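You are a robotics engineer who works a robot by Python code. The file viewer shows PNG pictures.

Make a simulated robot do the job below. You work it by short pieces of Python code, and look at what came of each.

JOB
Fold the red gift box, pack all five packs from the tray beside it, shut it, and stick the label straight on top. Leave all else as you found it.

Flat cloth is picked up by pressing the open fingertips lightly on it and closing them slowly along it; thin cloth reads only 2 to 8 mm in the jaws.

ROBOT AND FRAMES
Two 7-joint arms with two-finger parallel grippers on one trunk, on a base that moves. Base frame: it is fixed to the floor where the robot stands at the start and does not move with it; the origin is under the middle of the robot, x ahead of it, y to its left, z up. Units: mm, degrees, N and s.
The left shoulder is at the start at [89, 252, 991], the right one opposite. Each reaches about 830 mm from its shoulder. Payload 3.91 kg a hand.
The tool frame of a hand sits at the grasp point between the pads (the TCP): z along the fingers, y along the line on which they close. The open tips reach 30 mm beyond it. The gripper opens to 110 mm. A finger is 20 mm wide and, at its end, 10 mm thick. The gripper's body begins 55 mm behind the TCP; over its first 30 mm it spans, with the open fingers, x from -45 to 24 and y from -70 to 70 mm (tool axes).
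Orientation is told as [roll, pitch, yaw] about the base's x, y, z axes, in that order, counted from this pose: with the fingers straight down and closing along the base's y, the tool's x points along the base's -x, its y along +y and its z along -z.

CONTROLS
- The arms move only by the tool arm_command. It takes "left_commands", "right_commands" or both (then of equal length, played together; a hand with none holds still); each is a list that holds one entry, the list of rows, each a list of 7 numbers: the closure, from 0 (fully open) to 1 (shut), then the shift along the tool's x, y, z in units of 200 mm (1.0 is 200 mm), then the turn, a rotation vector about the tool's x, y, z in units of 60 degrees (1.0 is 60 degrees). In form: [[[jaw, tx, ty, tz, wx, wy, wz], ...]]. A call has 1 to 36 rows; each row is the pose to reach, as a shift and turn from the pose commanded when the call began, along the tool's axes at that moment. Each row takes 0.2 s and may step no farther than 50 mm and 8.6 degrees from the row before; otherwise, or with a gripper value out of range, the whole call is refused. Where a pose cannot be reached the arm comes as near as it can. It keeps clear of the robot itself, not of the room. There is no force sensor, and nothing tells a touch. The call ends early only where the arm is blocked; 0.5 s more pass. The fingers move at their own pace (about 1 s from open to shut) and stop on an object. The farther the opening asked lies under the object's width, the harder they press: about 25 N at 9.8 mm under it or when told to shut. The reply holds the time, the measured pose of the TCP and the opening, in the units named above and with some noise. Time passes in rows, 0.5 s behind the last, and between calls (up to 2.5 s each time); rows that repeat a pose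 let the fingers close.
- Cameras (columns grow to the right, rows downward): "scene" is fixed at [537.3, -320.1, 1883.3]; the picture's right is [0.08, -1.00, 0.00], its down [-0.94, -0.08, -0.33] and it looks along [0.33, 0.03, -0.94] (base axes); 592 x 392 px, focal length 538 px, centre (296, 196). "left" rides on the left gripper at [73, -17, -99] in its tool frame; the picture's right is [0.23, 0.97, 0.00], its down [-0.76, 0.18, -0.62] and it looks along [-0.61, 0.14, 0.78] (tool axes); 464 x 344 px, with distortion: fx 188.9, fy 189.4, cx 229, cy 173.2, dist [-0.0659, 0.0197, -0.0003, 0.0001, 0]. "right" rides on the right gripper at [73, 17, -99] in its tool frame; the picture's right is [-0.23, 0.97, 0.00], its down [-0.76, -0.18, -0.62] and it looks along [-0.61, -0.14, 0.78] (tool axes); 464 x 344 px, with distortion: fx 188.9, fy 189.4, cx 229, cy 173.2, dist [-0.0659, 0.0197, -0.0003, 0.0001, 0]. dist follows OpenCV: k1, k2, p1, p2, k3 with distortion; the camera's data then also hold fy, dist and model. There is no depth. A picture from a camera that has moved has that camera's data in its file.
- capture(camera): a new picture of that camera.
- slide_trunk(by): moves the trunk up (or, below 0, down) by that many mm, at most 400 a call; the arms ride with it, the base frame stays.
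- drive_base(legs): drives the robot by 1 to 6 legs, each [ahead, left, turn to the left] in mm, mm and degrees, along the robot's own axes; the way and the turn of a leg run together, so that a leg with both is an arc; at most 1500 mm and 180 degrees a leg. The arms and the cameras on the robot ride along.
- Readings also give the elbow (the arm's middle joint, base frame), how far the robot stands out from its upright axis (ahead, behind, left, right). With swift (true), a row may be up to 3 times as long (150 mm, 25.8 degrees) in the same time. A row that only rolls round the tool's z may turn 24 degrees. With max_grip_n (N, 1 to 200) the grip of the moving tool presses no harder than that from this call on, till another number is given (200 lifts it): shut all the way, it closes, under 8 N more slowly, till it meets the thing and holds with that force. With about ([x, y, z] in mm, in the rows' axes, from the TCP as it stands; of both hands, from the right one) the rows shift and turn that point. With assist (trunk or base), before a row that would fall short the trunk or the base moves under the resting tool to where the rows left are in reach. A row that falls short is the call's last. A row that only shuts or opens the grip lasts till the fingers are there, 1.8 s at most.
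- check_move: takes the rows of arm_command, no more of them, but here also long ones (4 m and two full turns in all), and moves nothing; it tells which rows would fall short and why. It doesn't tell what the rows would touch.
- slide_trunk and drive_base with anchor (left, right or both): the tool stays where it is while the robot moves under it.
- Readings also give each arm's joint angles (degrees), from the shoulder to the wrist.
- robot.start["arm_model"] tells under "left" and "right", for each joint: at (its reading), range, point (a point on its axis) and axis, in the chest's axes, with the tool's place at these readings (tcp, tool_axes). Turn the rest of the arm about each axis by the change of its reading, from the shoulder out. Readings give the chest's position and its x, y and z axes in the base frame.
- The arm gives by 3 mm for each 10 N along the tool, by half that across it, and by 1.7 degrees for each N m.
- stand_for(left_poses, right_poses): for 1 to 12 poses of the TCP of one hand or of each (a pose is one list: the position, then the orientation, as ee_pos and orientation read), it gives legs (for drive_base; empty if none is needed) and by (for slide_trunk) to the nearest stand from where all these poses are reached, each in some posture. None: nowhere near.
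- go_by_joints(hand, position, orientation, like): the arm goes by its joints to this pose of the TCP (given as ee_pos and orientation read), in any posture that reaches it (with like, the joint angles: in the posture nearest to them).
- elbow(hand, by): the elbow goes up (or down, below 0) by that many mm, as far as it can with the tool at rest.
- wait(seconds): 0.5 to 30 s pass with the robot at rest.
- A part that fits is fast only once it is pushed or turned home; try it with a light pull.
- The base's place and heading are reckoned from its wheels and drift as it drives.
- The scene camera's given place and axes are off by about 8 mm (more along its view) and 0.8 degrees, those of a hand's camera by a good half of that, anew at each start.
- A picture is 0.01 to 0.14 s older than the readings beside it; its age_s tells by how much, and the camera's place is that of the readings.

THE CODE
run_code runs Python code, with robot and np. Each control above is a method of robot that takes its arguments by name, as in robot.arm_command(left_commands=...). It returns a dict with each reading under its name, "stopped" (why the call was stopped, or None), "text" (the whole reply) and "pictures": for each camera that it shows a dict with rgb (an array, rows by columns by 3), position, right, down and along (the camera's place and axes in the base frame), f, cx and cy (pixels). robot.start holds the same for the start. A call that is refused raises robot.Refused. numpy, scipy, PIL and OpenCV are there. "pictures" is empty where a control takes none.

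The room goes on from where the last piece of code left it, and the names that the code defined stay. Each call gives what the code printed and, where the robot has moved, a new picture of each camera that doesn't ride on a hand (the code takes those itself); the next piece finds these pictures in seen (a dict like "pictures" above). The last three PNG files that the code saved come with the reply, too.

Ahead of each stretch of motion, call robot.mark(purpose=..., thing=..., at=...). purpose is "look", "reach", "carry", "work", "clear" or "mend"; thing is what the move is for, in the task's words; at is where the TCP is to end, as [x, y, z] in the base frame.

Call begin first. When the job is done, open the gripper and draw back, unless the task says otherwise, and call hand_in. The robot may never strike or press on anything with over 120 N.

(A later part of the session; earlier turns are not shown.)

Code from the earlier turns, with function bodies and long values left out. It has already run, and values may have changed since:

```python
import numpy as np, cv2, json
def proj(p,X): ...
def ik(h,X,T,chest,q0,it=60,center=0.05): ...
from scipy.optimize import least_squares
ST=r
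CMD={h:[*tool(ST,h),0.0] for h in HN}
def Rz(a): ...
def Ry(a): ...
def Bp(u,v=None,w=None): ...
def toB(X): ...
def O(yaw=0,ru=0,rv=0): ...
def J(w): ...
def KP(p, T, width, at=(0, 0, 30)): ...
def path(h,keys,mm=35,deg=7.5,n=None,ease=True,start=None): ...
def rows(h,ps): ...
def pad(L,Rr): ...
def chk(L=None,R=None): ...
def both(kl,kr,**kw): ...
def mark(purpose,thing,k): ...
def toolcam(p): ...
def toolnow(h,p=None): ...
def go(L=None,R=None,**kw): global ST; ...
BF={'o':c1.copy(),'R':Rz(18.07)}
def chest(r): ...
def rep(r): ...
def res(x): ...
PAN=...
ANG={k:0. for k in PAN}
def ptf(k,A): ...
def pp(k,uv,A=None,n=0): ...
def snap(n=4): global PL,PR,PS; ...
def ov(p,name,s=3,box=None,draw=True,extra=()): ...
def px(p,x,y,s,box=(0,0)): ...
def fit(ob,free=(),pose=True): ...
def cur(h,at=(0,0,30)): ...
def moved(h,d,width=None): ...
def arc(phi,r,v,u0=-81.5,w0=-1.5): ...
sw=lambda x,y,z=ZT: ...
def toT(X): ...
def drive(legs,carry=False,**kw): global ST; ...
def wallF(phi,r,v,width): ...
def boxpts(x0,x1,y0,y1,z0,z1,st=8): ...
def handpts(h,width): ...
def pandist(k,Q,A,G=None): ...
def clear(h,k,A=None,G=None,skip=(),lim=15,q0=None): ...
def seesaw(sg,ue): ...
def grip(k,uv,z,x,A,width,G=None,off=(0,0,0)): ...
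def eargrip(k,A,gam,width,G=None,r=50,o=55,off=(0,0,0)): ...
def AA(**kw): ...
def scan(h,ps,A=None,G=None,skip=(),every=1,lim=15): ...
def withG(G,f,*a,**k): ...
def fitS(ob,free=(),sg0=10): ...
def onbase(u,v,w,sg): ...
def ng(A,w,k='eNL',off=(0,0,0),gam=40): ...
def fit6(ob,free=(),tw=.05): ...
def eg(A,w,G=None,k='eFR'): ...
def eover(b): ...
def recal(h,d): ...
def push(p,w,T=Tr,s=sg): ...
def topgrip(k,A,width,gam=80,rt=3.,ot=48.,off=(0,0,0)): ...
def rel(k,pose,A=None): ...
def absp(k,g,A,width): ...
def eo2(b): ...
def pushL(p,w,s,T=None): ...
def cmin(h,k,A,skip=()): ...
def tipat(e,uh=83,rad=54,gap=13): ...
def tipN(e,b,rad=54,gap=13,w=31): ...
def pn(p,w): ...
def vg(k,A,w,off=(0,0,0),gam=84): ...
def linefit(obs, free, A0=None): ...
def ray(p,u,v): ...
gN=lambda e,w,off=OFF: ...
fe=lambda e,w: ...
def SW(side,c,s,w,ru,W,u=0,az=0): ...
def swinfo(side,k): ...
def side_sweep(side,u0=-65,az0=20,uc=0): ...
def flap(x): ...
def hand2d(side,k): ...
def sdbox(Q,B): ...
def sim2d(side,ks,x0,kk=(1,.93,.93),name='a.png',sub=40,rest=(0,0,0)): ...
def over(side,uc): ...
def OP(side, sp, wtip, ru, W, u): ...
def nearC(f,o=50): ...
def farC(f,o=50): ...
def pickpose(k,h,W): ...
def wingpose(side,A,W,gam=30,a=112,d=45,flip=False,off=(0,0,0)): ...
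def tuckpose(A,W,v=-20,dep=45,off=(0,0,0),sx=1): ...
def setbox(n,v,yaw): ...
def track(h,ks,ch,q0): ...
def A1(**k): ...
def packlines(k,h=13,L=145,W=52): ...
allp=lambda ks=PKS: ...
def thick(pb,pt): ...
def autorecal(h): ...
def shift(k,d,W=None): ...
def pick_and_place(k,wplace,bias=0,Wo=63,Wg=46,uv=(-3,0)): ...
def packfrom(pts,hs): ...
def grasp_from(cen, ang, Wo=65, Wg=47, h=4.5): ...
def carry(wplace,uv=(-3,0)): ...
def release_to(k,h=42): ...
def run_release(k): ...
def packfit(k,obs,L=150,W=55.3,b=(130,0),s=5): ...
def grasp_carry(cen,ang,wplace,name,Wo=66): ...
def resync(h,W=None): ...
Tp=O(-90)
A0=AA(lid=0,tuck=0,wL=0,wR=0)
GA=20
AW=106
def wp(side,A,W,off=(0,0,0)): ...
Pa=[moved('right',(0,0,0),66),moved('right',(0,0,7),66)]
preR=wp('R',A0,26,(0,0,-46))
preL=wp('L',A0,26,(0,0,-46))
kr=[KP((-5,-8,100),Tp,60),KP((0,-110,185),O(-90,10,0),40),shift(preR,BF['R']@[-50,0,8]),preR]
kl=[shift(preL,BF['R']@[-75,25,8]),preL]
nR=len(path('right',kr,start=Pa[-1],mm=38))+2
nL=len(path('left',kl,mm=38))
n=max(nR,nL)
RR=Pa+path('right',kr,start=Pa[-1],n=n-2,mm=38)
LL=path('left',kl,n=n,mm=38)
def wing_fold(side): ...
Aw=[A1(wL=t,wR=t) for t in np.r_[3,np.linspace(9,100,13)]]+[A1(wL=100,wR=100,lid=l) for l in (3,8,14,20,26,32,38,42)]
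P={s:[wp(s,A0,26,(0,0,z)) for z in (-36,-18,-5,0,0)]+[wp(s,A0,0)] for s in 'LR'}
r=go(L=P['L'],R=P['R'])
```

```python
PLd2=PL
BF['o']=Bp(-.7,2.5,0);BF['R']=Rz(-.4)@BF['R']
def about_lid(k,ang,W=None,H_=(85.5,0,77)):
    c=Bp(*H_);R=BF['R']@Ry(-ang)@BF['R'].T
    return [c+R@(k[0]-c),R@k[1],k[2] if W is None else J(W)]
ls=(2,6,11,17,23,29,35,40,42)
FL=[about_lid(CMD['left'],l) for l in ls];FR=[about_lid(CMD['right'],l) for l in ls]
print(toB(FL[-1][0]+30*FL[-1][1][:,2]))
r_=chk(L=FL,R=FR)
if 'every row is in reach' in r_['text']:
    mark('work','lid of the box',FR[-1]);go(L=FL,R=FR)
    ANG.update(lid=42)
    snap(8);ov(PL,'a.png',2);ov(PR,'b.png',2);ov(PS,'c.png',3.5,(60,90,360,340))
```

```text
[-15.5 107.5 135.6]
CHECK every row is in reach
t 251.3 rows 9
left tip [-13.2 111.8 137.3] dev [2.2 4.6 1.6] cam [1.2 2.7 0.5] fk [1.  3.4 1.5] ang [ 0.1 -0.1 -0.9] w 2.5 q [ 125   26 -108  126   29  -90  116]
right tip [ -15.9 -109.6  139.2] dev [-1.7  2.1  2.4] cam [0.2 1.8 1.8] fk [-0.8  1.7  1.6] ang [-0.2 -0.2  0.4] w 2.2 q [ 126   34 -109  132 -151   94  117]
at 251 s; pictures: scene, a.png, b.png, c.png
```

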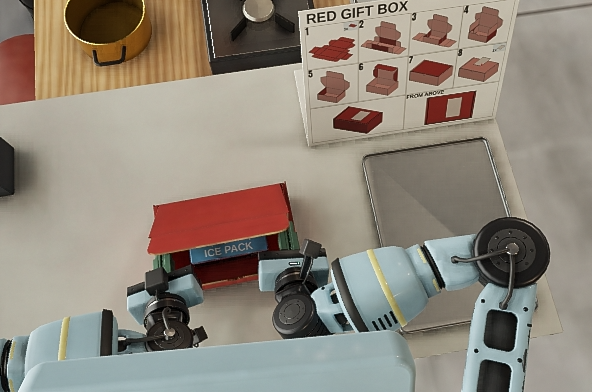

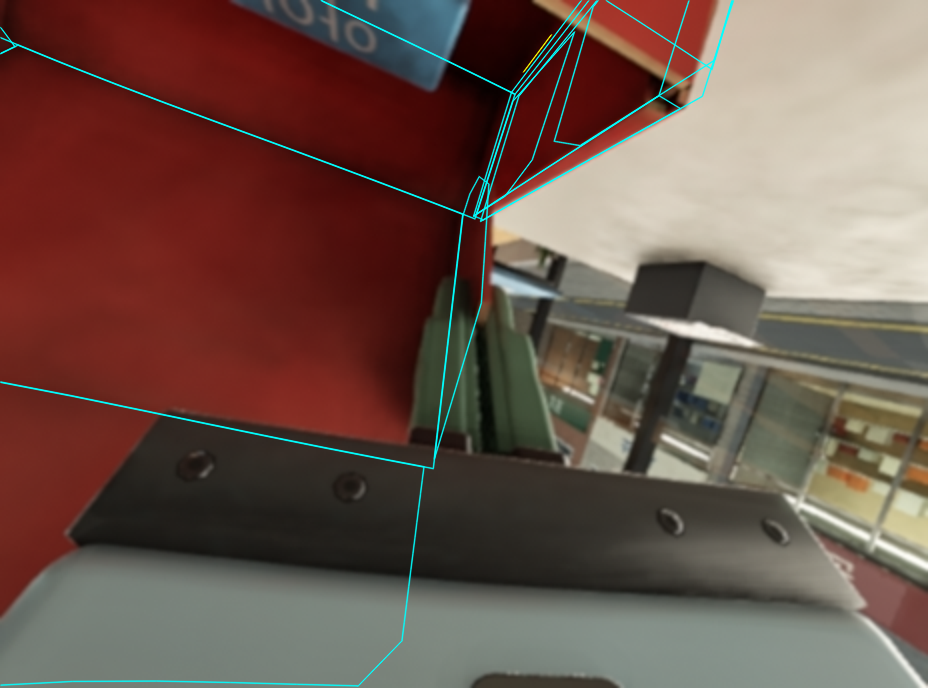

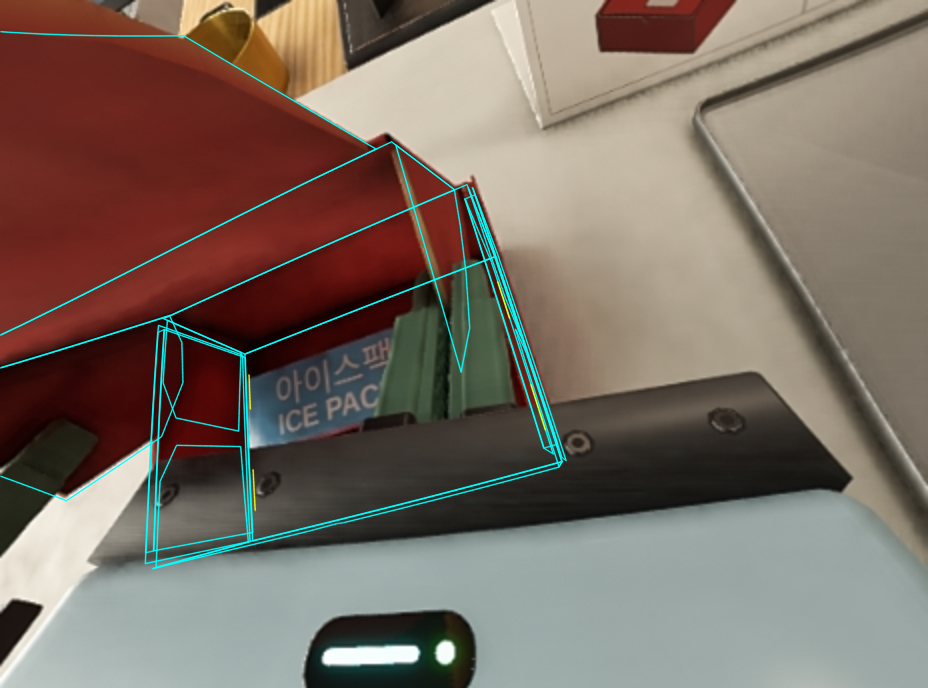

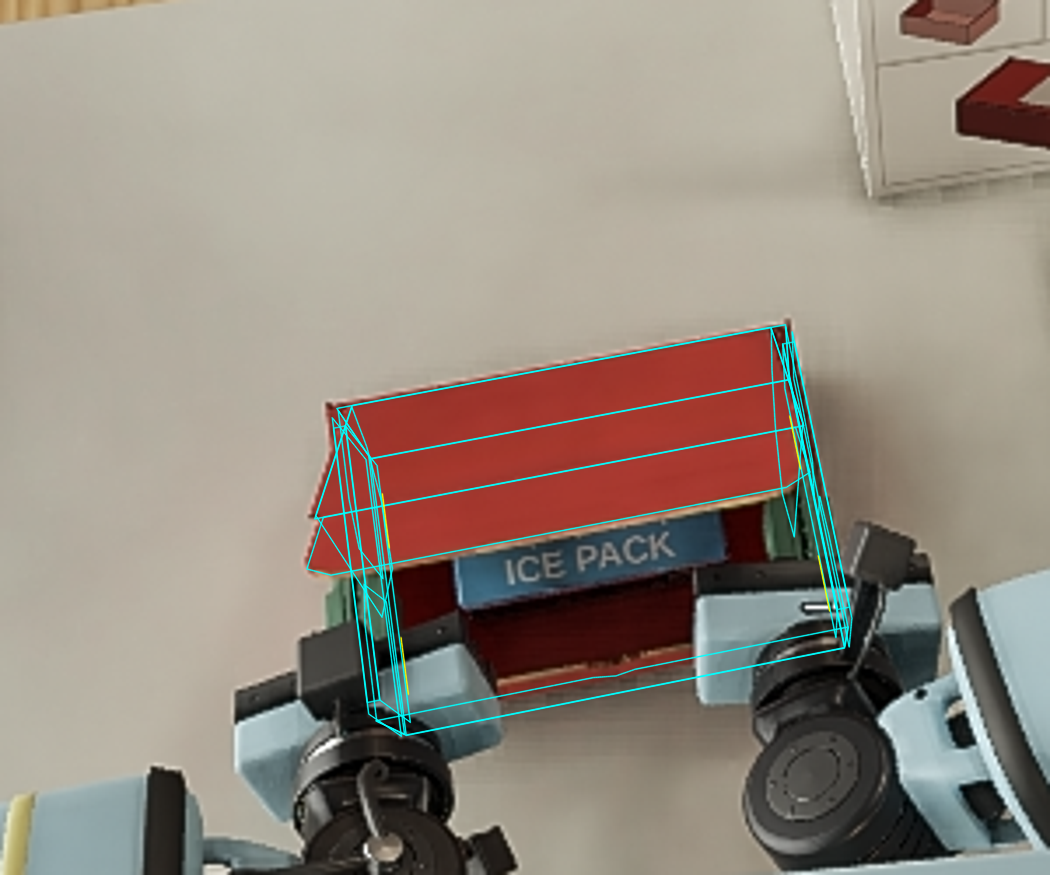

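```python
import inspect
print(BF); print(ANG); print(PAN.keys() if hasattr(PAN,'keys') else PAN)
snap(3)
ov(PS,'s.png',4,(60,90,360,340))
ov(PL,'l.png',2)
ov(PR,'r.png',2)
```

```text
{'o': array([ 784.5, -177.2,  803.2]), 'R': array([[ 1. , -0.3,  0. ],
       [ 0.3,  1. ,  0. ],
       [ 0. ,  0. ,  1. ]])}
{'base': 0.0, 'front': np.float64(87.30015842952236), 'back': np.float64(86.06810997610071), 'lid': 42, 'tuck': 0.0, 'eNL': 90, 'eFL': 90, 'swL': 90, 'stL': 90, 'iwL': 90, 'wL': 100, 'eNR': 90, 'eFR': 90, 'swR': 90, 'stR': 90, 'iwR': 90, 'wR': 100}
dict_keys(['base', 'front', 'back', 'lid', 'tuck', 'eNL', 'eFL', 'swL', 'stL', 'iwL', 'wL', 'eNR', 'eFR', 'swR', 'stR', 'iwR', 'wR'])
at 251 s; pictures: s.png, l.png, r.png
```

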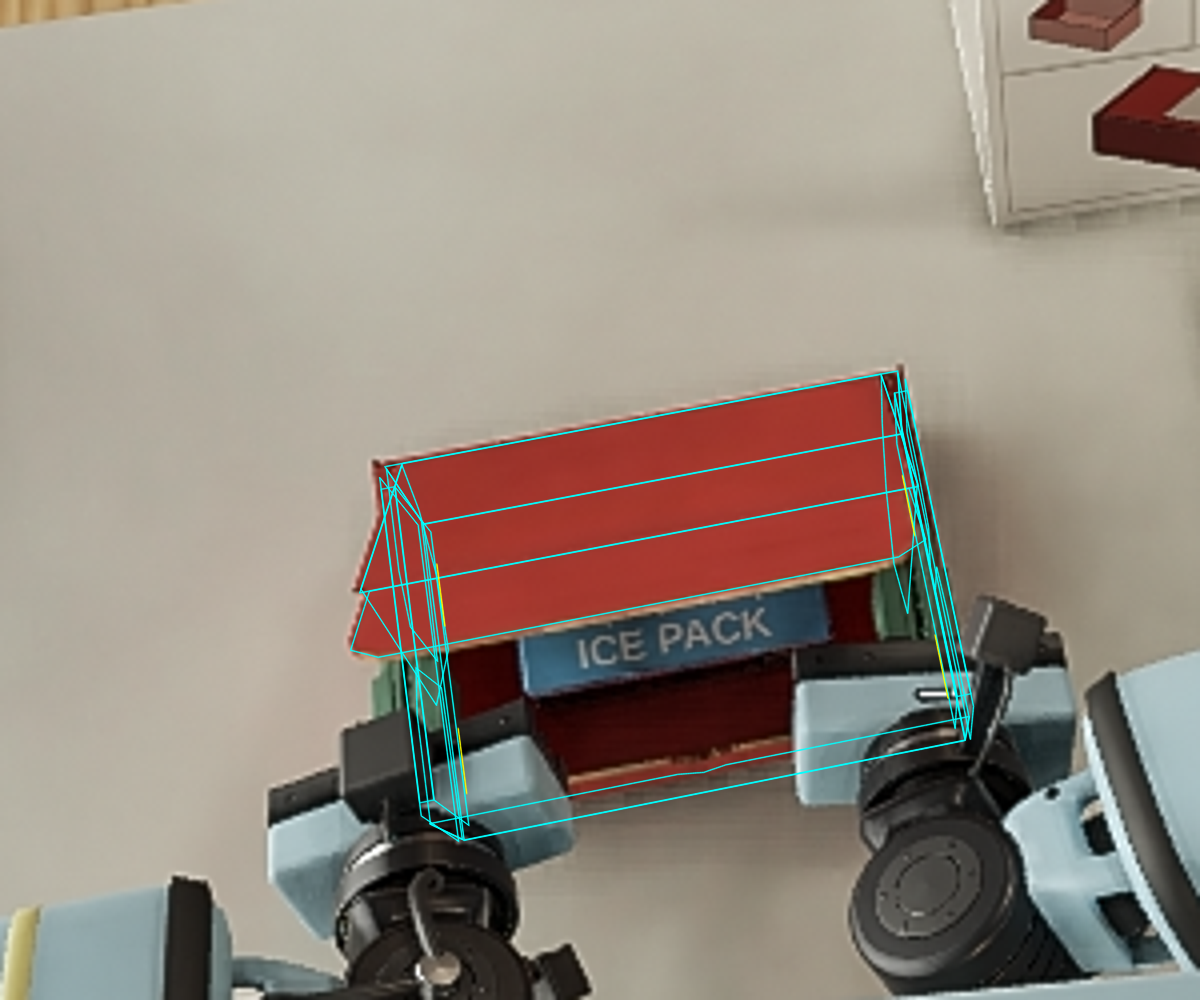

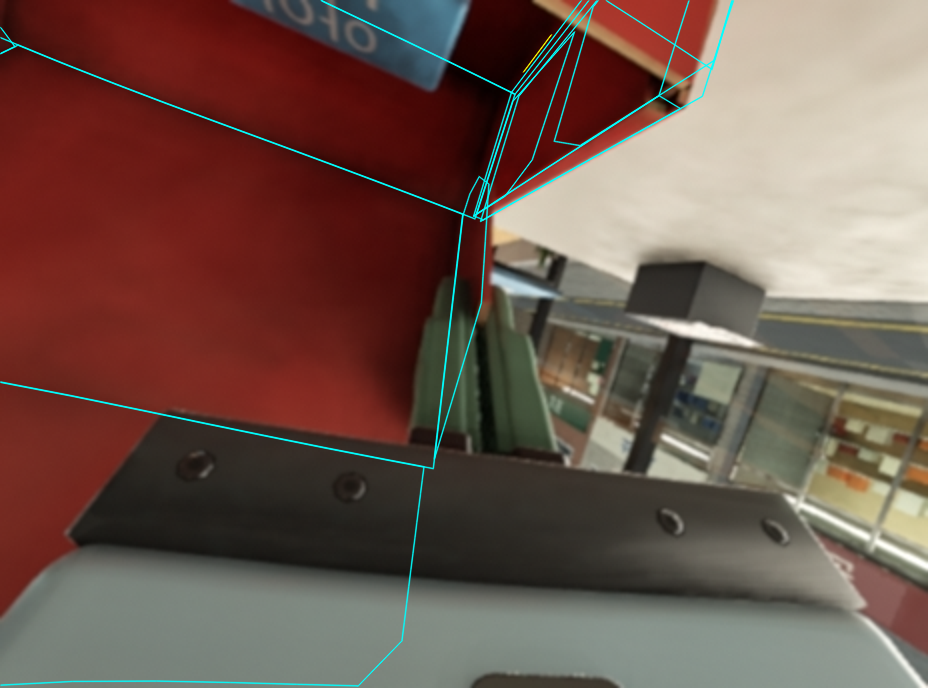

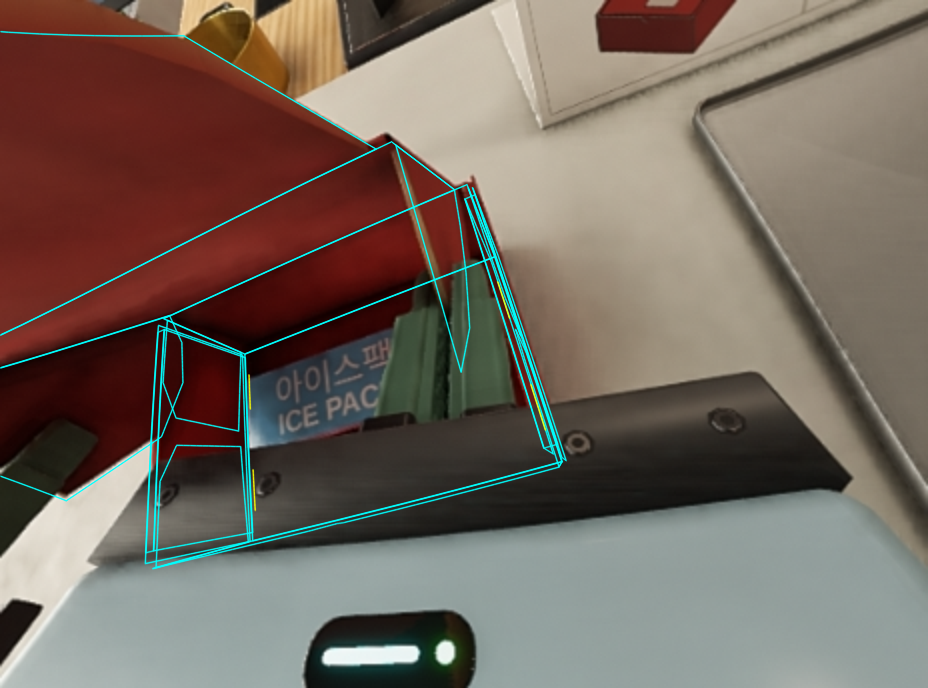

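```python
for k in ['base','front','back','lid','tuck','wL','wR']: print(k,PAN[k])
ov(PS,'s.png',5,(120,160,340,320),draw=False)
ov(PL,'l.png',4,(180,0,400,170),draw=False)
ov(PR,'r.png',4,(100,0,330,230),draw=False)
```

```text
base (None, None, None, [(-81.5, -124.3), (81.5, -124.3), (81.5, 124.3), (-81.5, 124.3)])
front ('base', (-81.5, 0), (0, 1), [(-81.5, -124.3), (-160, -124.3), (-160, -11), (-150, 0), (-160, 11), (-160, 124.3), (-81.5, 124.3)])
back ('base', (81.5, 0), (0, -1), [(81.5, -124.3), (161, -124.3), (161, 124.3), (81.5, 124.3)])
lid ('back', (161, 0), (0, -1), [(161, -116), (319, -116), (319, 116), (161, 116)])
tuck ('lid', (319, 0), (0, -1), [(319, -112), (377, -112), (389, -100), (389, 100), (377, 112), (319, 112)])
wL ('lid', (0, 116), (1, 0), [(163, 116), (170, 138), (192, 164), (230.5, 186.7), (288, 186.7), (315, 116)])
wR ('lid', (0, -116), (-1, 0), [(163, -116), (170, -138), (192, -164), (230.5, -186.7), (288, -186.7), (315, -116)])
at 251 s; pictures: s.png, l.png, r.png
```

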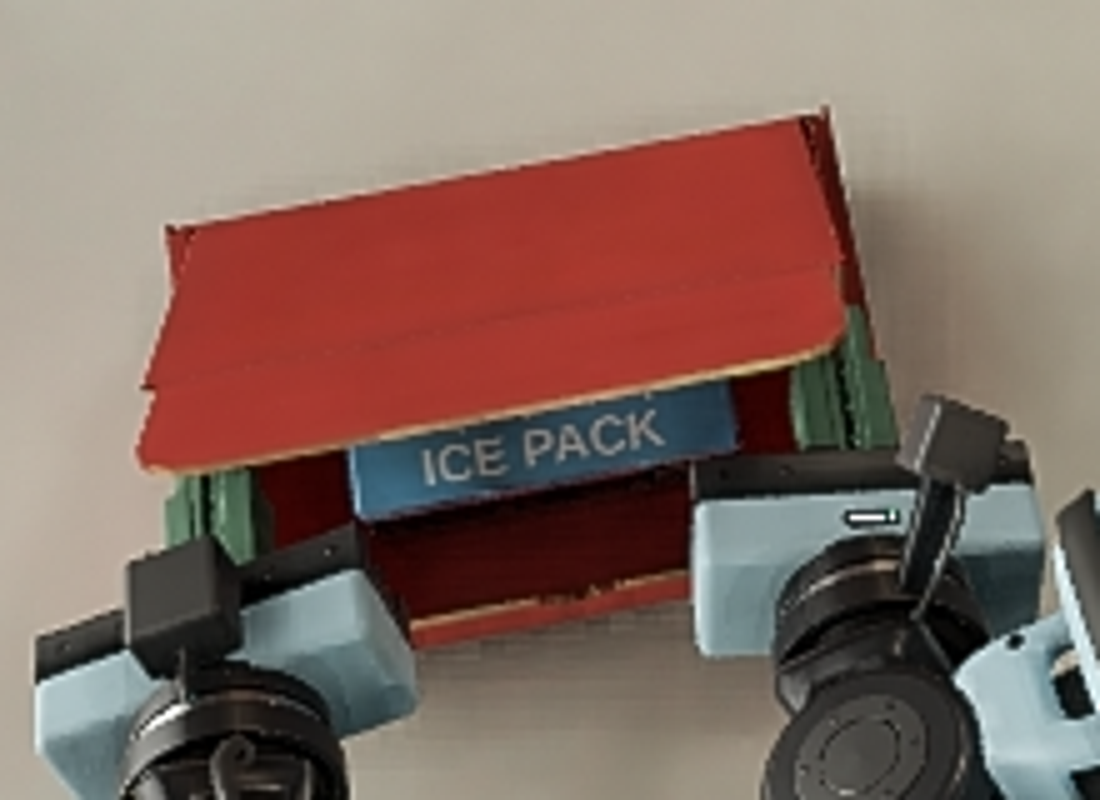

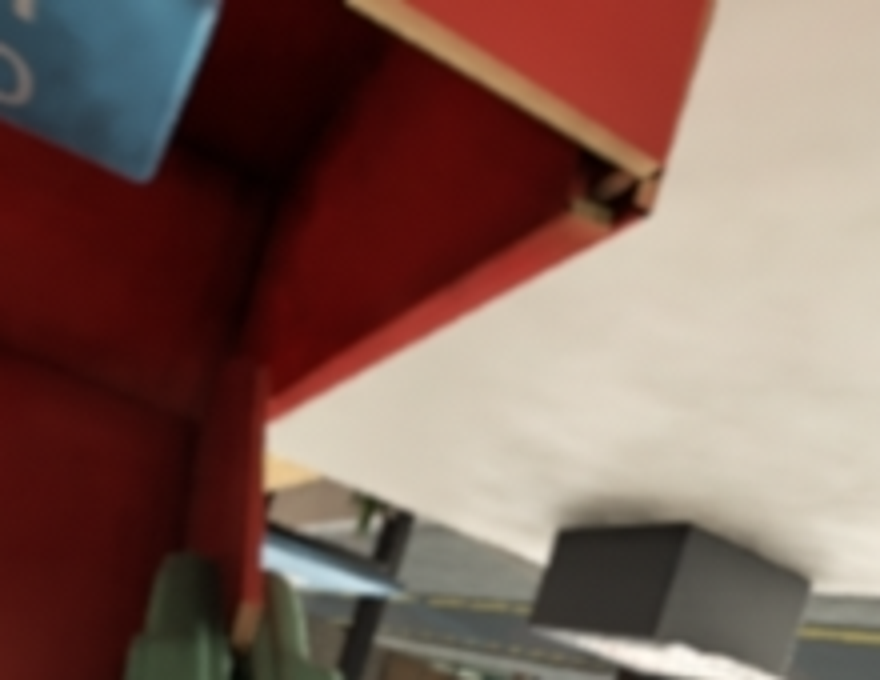

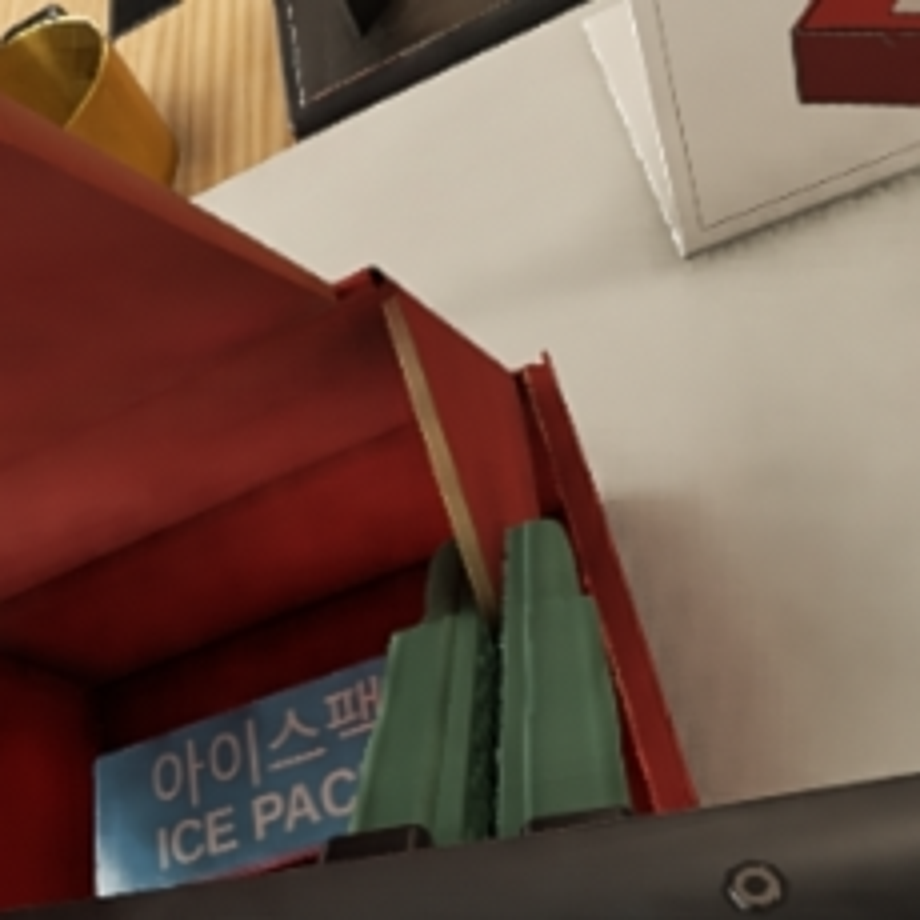

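```python
def fitn(ob,free=(),pose=True,apply=True):
    o0=BF['o'].copy();y0=np.degrees(np.arctan2(BF['R'][1,0],BF['R'][0,0]))
    def res(x):
        A=dict(ANG);A.update(zip(free,x[3:]));R=Rz(y0+x[2]);o=o0+[x[0],x[1],0]
        e=[proj(q[0],o+R@pp(k,uv,A,n))[0]-q[1:] for k,uv,n,q in ob]
        return np.r_[np.ravel(e),x[:3]*(.002 if pose else 100),(x[3:]-[ANG[k] for k in free])*.05]
    so=least_squares(res,np.r_[0,0,0,[ANG[k] for k in free]],loss='soft_l1');x=so.x
    d=np.array([x[0],x[1],0])@BF['R']
    print('moved',d,'turn',round(x[2],2),dict(zip(free,x[3:].round(1))),'res',so.fun[:2*len(ob)].round(1))
    if apply: BF['o']=o0+[x[0],x[1],0];BF['R']=Rz(y0+x[2]);ANG.update(zip(free,x[3:]))
S=lambda x,y:px(PS,x,y,5,(120,160));Lc=lambda x,y:px(PL,x,y,4,(180,0));Rc=lambda x,y:px(PR,x,y,4,(100,0))
ob=[('swL',(81.5,208),-1.5,S(168,228)),('swR',(81.5,-208),-1.5,S(825,107)),('lid',(319,116),-2,S(143,388)),('lid',(319,-116),-2,S(840,262)),
('swL',(-81.5,208),-1.5,Lc(652,213)),('front',(-160,124.3),-3,Lc(662,172)),('swR',(81.5,-208),-1.5,Rc(545,353)),('lid',(319,-116),-3,Rc(375,268)),('tuck',(389,100),-1.5,S(163,470)),('tuck',(389,-100),-1.5,S(820,347))]
fitn(ob,('front','back','lid','tuck'))
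ov(PS,'s.png',5,(120,160,340,320))
ov(PL,'l.png',4,(180,0,400,170))
ov(PR,'r.png',4,(100,0,330,230))
print(cur('left'),cur('right'))
```

```text
moved [6.  0.5 0. ] turn -0.04 {'front': np.float64(89.2), 'back': np.float64(90.5), 'lid': np.float64(38.1), 'tuck': np.float64(-0.6)} res [-0.2  0.8  1.2  0.3  0.8  0.2  1.2 -1.2  0.   2.9 -0.4 -0.7 -0.6  1.4 -0.7  0.3  1.4  0.1  0.2 -0.3]
[-21.6 107.  135.6] [ -20.3 -112.3  136.6]
at 251 s; pictures: s.png, l.png, r.png
```

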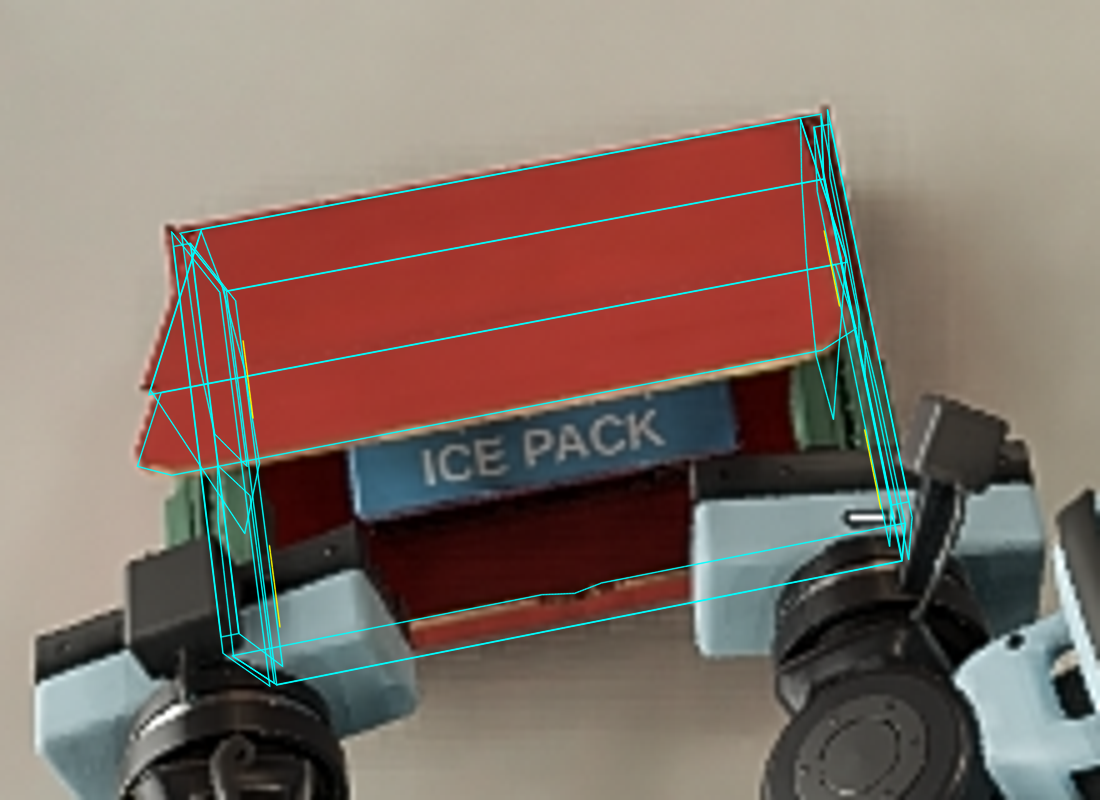

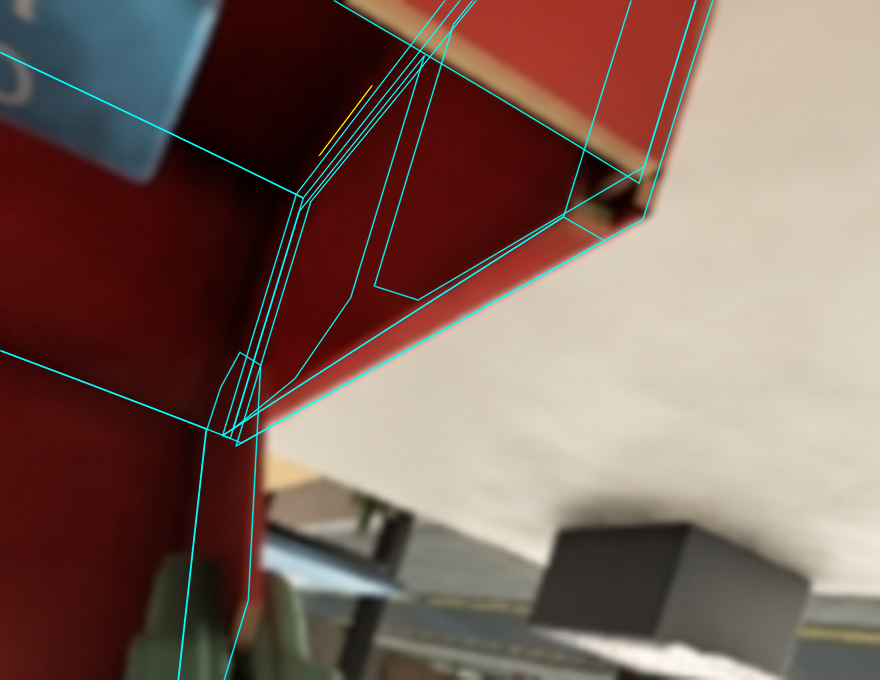

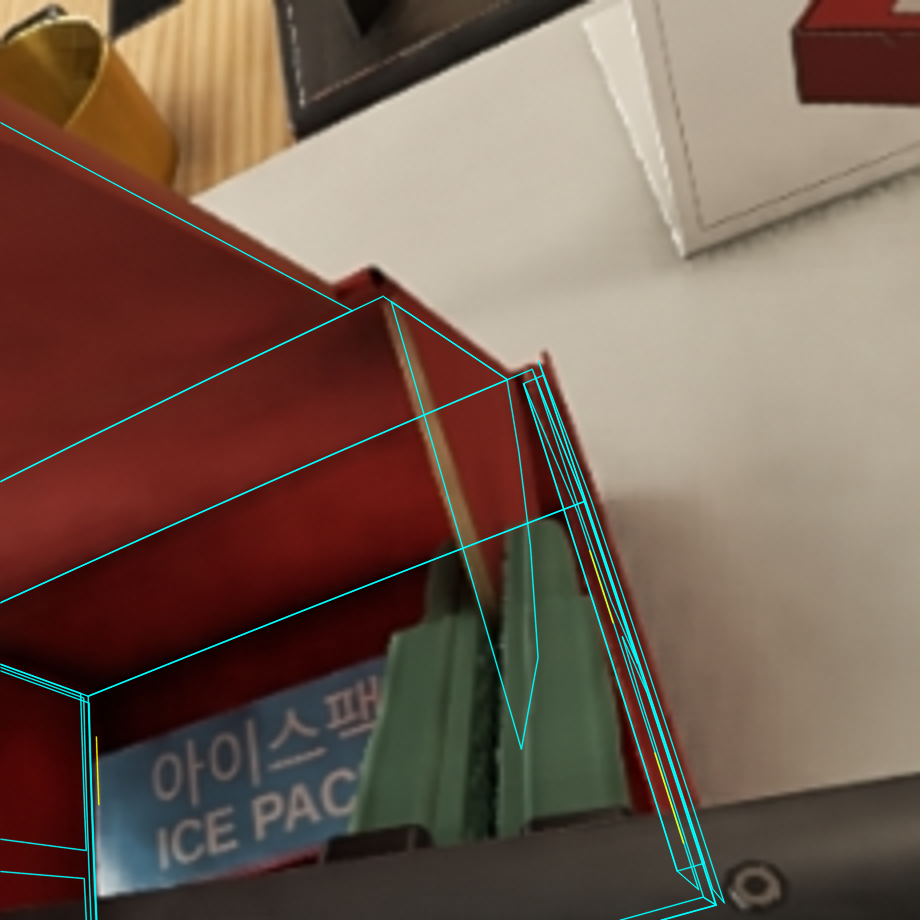

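```python
print(GA,AW)
XL,TL=toolnow('left');XR,TR=toolnow('right')
for h,(X,T) in (('left',(XL,TL)),('right',(XR,TR))):
    print(h,'tip',toB(X+T[:,2]*30),'axes',(BF['R'].T@T).T.round(2).tolist())
    for tau in range(0,121,15):
        A=dict(ANG);A['tuck']=tau
        print(tau,pp('tuck',(389,0),A).round(),clear(h,[X,T,J(3)],A,skip=('wL','wR'),lim=20))
ov(PS,'s.png',5,(100,200,360,392),draw=False)
```

```text
20 106
left tip [-20.3 109.4 136.2] axes [[-0.52, -0.16, -0.84], [-0.13, 0.99, -0.11], [0.85, 0.05, -0.53]]
0 [-61.   0. 258.] {'body-tuck': 18}
15 [-74.   0. 245.] {'body-tuck': 6}
30 [-83.   0. 229.] {'body-tuck': 0}
45 [-87.   0. 211.] {'fin-tuck': 19, 'body-tuck': 0}
60 [-87.   0. 193.] {'fin-tuck': 1, 'body-tuck': 0}
75 [-82.   0. 175.] {'fin-tuck': 0, 'body-tuck': 6}
90 [-72.   0. 159.] {'fin-tuck': 0}
105 [-59.   0. 147.] {'fin-tuck': 0}
120 [-43.   0. 138.] {'fin-tuck': 0}
right tip [ -20.  -110.4  138.6] axes [[0.52, -0.15, 0.84], [-0.12, -0.99, -0.1], [0.85, -0.05, -0.53]]
0 [-61.   0. 258.] {}
15 [-74.   0. 245.] {}
30 [-83.   0. 229.] {'body-tuck': 10}
45 [-87.   0. 211.] {'fin-tuck': 17, 'body-tuck': 0}
60 [-87.   0. 193.] {'fin-tuck': 0, 'body-tuck': 0}
75 [-82.   0. 175.] {'fin-tuck': 0, 'body-tuck': 8}
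90 [-72.   0. 159.] {'fin-tuck': 0}
105 [-59.   0. 147.] {'fin-tuck': 0}
120 [-43.   0. 138.] {'fin-tuck': 0}
at 251 s; pictures: s.png
```

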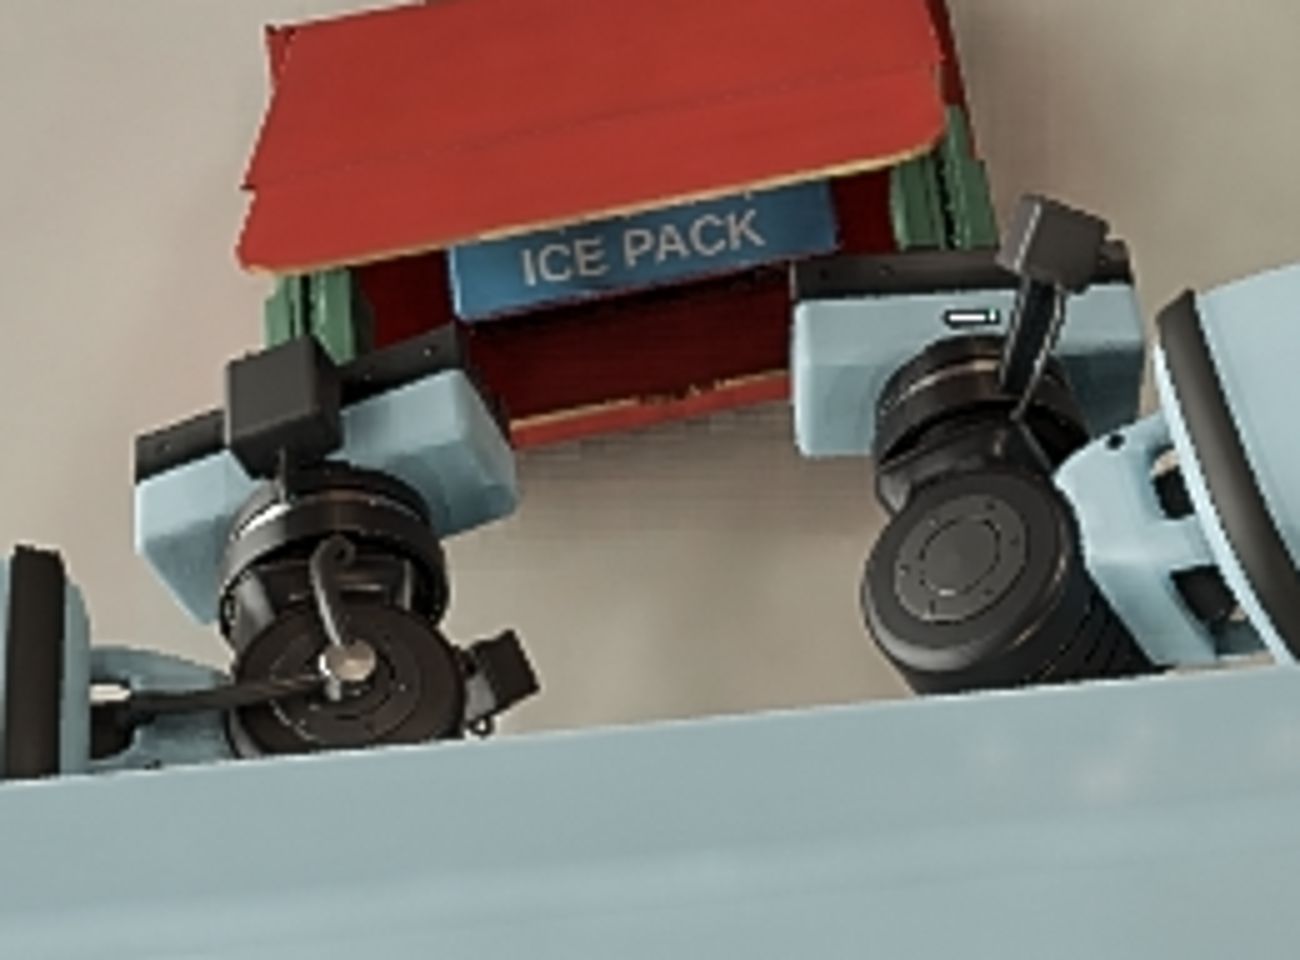

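```python
def mind(h,k,pn,A,parts=('fin','body','cam','wrist')):
    hp=handpts(h,110*(1-k[2]));return min(pandist(pn,(k[0]+hp[n]@k[1].T-BF['o'])@BF['R'],A).min() for n in parts)
def repinch(k,dg,da,dd,W):
    # turn about the closing axis through the tip, and slide the tip in the wing's plane
    Rw,_=ptf('wL',ANG);Rw=BF['R']@Rw;tip=k[0]+30*k[1][:,2]+Rw@np.array([da,dd,0.]);T=k[1]@Ry(-dg)
    return [tip-30*T[:,2],T,J(W)]
kact=[XL,TL,J(3)]
Rw,tw=ptf('wL',ANG);print('tip in wing',Rw.T@(toB(XL+30*TL[:,2])-tw)-[161,116,0])
for dg in (15,20,25,30):
  for da,dd in ((-10,0),(-15,0),(-15,5),(-20,0),(-20,5),(-25,0)):
    k=repinch(kact,dg,da,dd,3)
    c=[mind('left',k,'tuck',{**ANG,'tuck':t}) for t in range(20,116,8)]
    q,e,a,mg,el=ik('left',k[0],k[1],chest(ST),np.array(ST['left_joint angles'],float))
    print(dg,da,dd,toB(k[0]+30*k[1][:,2]).round(),(BF['R'].T@k[1][:,2]).round(2),'min',round(min(c)),'at',20+8*int(np.argmin(c)),clear('left',k,{**ANG,'tuck':60},skip=('wL',),lim=22),q.round(),round(e),round(mg))
```

```text
tip in wing [107.3  44.3  -1.1]
15 -10 0 [-14. 109. 128.] [ 0.9  0.1 -0.3] min 0 at 52 {'body-tuck': 0} [ 120.   22. -115.  125.    9.  -99.  122.] 0 16
15 -15 0 [-11. 109. 124.] [ 0.9  0.1 -0.3] min 0 at 52 {'body-tuck': 0} [ 116.   23. -112.  124.    7.  -99.  118.] 0 16
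15 -15 5 [-15. 109. 121.] [ 0.9  0.1 -0.3] min 0 at 60 {'body-tuck': 0} [ 118.   22. -114.  124.    8.  -99.  121.] 0 16
15 -20 0 [ -8. 109. 121.] [ 0.9  0.1 -0.3] min 0 at 60 {'body-tuck': 0} [ 111.   25. -107.  123.    3.  -99.  113.] 0 16
15 -20 5 [-12. 109. 117.] [ 0.9  0.1 -0.3] min 0 at 60 {'body-tuck': 0} [ 113.   24. -109.  124.    4.  -99.  115.] 0 16
15 -25 0 [ -5. 109. 117.] [ 0.9  0.1 -0.3] min 0 at 60 {'fin-stL': 22, 'body-tuck': 0} [ 106.   26. -102.  122.   -0.  -98.  108.] 0 17
20 -10 0 [-14. 109. 128.] [ 1.   0.1 -0.2] min 0 at 60 {'body-tuck': 0} [ 118.   21. -117.  124.    3. -103.  122.] 0 12
20 -15 0 [-11. 109. 124.] [ 1.   0.1 -0.2] min 0 at 60 {'body-tuck': 0} [ 78.  25. -76. 123. -23. -95.  83.] 0 20
20 -15 5 [-15. 109. 121.] [ 1.   0.1 -0.2] min 0 at 68 {'body-tuck': 0} [ 75.  25. -75. 123. -25. -94.  81.] 0 21
20 -20 0 [ -8. 109. 121.] [ 1.   0.1 -0.2] min 0 at 68 {'body-tuck': 0} [ 77.  25. -76. 122. -23. -94.  83.] 0 21
20 -20 5 [-12. 109. 117.] [ 1.   0.1 -0.2] min 0 at 68 {'body-tuck': 5} [ 74.  25. -74. 123. -25. -93.  81.] 0 21
20 -25 0 [ -5. 109. 117.] [ 1.   0.1 -0.2] min 0 at 68 {'fin-stL': 22, 'body-tuck': 4} [ 79.  26. -78. 121. -22. -93.  85.] 0 22
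25 -10 0 [-14. 109. 128.] [ 1.   0.1 -0.1] min 0 at 68 {'body-tuck': 2} [ 65.  22. -66. 123. -35. -88.  74.] 0 21
25 -15 0 [-11. 109. 124.] [ 1.   0.1 -0.1] min 0 at 68 {'body-tuck': 5} [ 67.  23. -68. 122. -35. -88.  76.] 0 22
25 -15 5 [-15. 109. 121.] [ 1.   0.1 -0.1] min 0 at 68 {'body-tuck': 9} [ 65.  22. -67. 122. -36. -87.  75.] 0 22
25 -20 0 [ -8. 109. 121.] [ 1.   0.1 -0.1] min 0 at 76 {'body-tuck': 9} [ 68.  23. -70. 121. -34. -88.  78.] 0 23
25 -20 5 [-12. 109. 117.] [ 1.   0.1 -0.1] min 2 at 76 {'body-tuck': 12} [ 67.  23. -69. 121. -35. -88.  77.] 0 23
25 -25 0 [ -5. 109. 117.] [ 1.   0.1 -0.1] min 0 at 76 {'fin-stL': 22, 'body-tuck': 12} [ 70.  24. -72. 120. -33. -88.  80.] 0 24
30 -10 0 [-14. 109. 128.] [ 1.   0.1 -0. ] min 3 at 68 {'body-tuck': 9} [ 64.  22. -68. 121. -42. -85.  77.] 0 23
30 -15 0 [-11. 109. 124.] [ 1.   0.1 -0. ] min 3 at 68 {'body-tuck': 13} [ 65.  23. -69. 120. -42. -85.  78.] 0 24
30 -15 5 [-15. 109. 121.] [ 1.   0.1 -0. ] min 6 at 76 {'body-tuck': 16} [ 64.  22. -69. 120. -43. -85.  78.] 0 24
30 -20 0 [ -8. 109. 121.] [ 1.   0.1 -0. ] min 0 at 76 {'body-front': 21, 'body-tuck': 16, 'body-swL': 22} [ 66.  23. -70. 119. -42. -85.  80.] 0 25
30 -20 5 [-12. 109. 117.] [ 1.   0.1 -0. ] min 5 at 76 {'body-front': 21, 'body-tuck': 20} [ 65.  23. -70. 119. -43. -85.  79.] 0 25
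30 -25 0 [ -5. 109. 117.] [ 1.   0.1 -0. ] min 3 at 84 {'fin-stL': 21, 'body-front': 17, 'body-tuck': 20, 'body-eNL': 20, 'body-swL': 17, 'body-stL': 20, 'body-iwL': 21} [ 67.  23. -72. 118. -41. -85.  82.] 0 26
at 251 s; pictures: none, as the robot has not moved
```

```python
kL=repinch(CMD['left'],28,-16,4,16)
Lp=[[CMD['left'][0],CMD['left'][1],J(16)]]+path('left',[kL],start=[CMD['left'][0],CMD['left'][1],J(16)],deg=8,ease=False)
Lp+=[kL,[kL[0],kL[1],1.0]]
print(len(Lp));chk(L=Lp)
def roof(A,psi,W,s=48,v=40,gap=0):
    T=O(-90,0,-psi);Rt,tt=ptf('tuck',A)
    c0=pp('tuck',(319+s,v),A,-3-gap);n=-Rt[:,2];y=BF['R'].T@T[:,1]
    c0=c0+n*max(0,10*float(y@n))
    return KP(c0,T,W,at=(0,-W/2,30))
def fartip(k):
    W=110*(1-k[2]);return toB(k[0]+k[1]@np.array([0,W/2,30]))
def neartip(k,t=0):
    W=110*(1-k[2]);return toB(k[0]+k[1]@np.array([0,-W/2-t,30]))
def inpan(pn,p,A):
    R,t=ptf(pn,A);return R.T@(p-t)
for psi in (0,5,10,15):
    A={**ANG,'tuck':109};W=least_squares(lambda w:inpan('lid',fartip(roof(A,psi,w[0],46)),A)[2]+3,[55.]).x[0]
    k=roof(A,psi,W,46);ks=[roof({**ANG,'tuck':t},psi,W,46) for t in (0,40,80,109)]+[about_lid(k,a,H_=(81.5,0,79.5)) for a in (10,20,31)]
    print(psi,round(W,1),inpan('lid',fartip(k),A)-[161,0,0],track('right',ks,chest(ST),ST['right_joint angles']),neartip(ks[-1]),neartip(ks[-1],10),fartip(ks[-1]))
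print(ST['right_joint angles'],robot.start['arm_model']['right'].keys() if hasattr(robot.start['arm_model']['right'],'keys') else '')
```

```text
7
CHECK every row is in reach
0 60.7 [108.  40.  -3.] (np.float64(0.0), 20, array([139,   4, -95,  64, -70,  95, -26]), array([ 129,   11, -104,  107, -114,   82,   13])) [-71.3  40.   88.4] [-79.8  40.   83.3] [-19.2  40.  119.7]
5 57.0 [114.4  40.   -3. ] (np.float64(0.0), 20, array([139,   6, -92,  71, -76,  95, -22]), array([ 130,   10, -106,  110, -119,   83,   19])) [-71.3  40.   88.4] [-79.4  40.   82.6] [-25.2  40.  121.9]
10 54.0 [120.  40.  -3.] (np.float64(0.0), 21, array([138,   7, -90,  76, -81,  94, -18]), array([ 132,    8, -109,  113, -124,   84,   24])) [-71.3  40.   88.4] [-78.8  40.   81.9] [-30.5  40.  123.9]
15 51.8 [125.2  40.   -3. ] (np.float64(0.0), 22, array([138,   9, -89,  81, -86,  93, -14]), array([ 133,    6, -112,  115, -128,   85,   30])) [-71.3  40.   88.4] [-78.2  40.   81.3] [-35.3  40.  125.7]
[125.9, 34.4, -109.1, 132.2, -151.2, 93.7, 117.0] dict_keys(['at', 'range', 'point', 'axis', 'slides', 'tcp', 'tool_axes'])
at 251 s; pictures: scene
```

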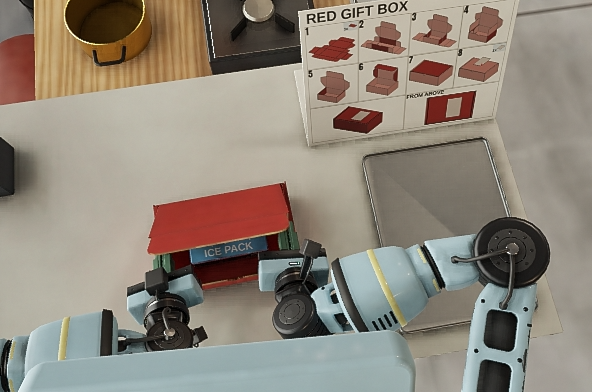

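```python
mark('reach','left wing of the lid',kL)
go(L=Lp)
snap(3)
ov(PS,'s.png',4,(100,140,380,380))
ov(PL,'l.png',2)
ov(PR,'r.png',2)
```

```text
t 253.7 rows 7
left tip [-13.7 108.  122.6] dev [0.9 2.2 2. ] cam [1.7 2.  0.6] fk [1.1 1.8 1.7] ang [ 0.1  0.1 -1. ] w 2.2 q [ 117   17 -123  120   -5 -108  128]
right tip [ -21.7 -110.6  139.1] dev [-1.4  1.7  2.6] cam [1.1 1.6 0.3] fk [-0.2  1.1  1.8] ang [-0.2  0.4  0.2] w 2.4 q [ 125   34 -109  132 -151   93  117]
at 254 s; pictures: scene, s.png, l.png, r.png
```

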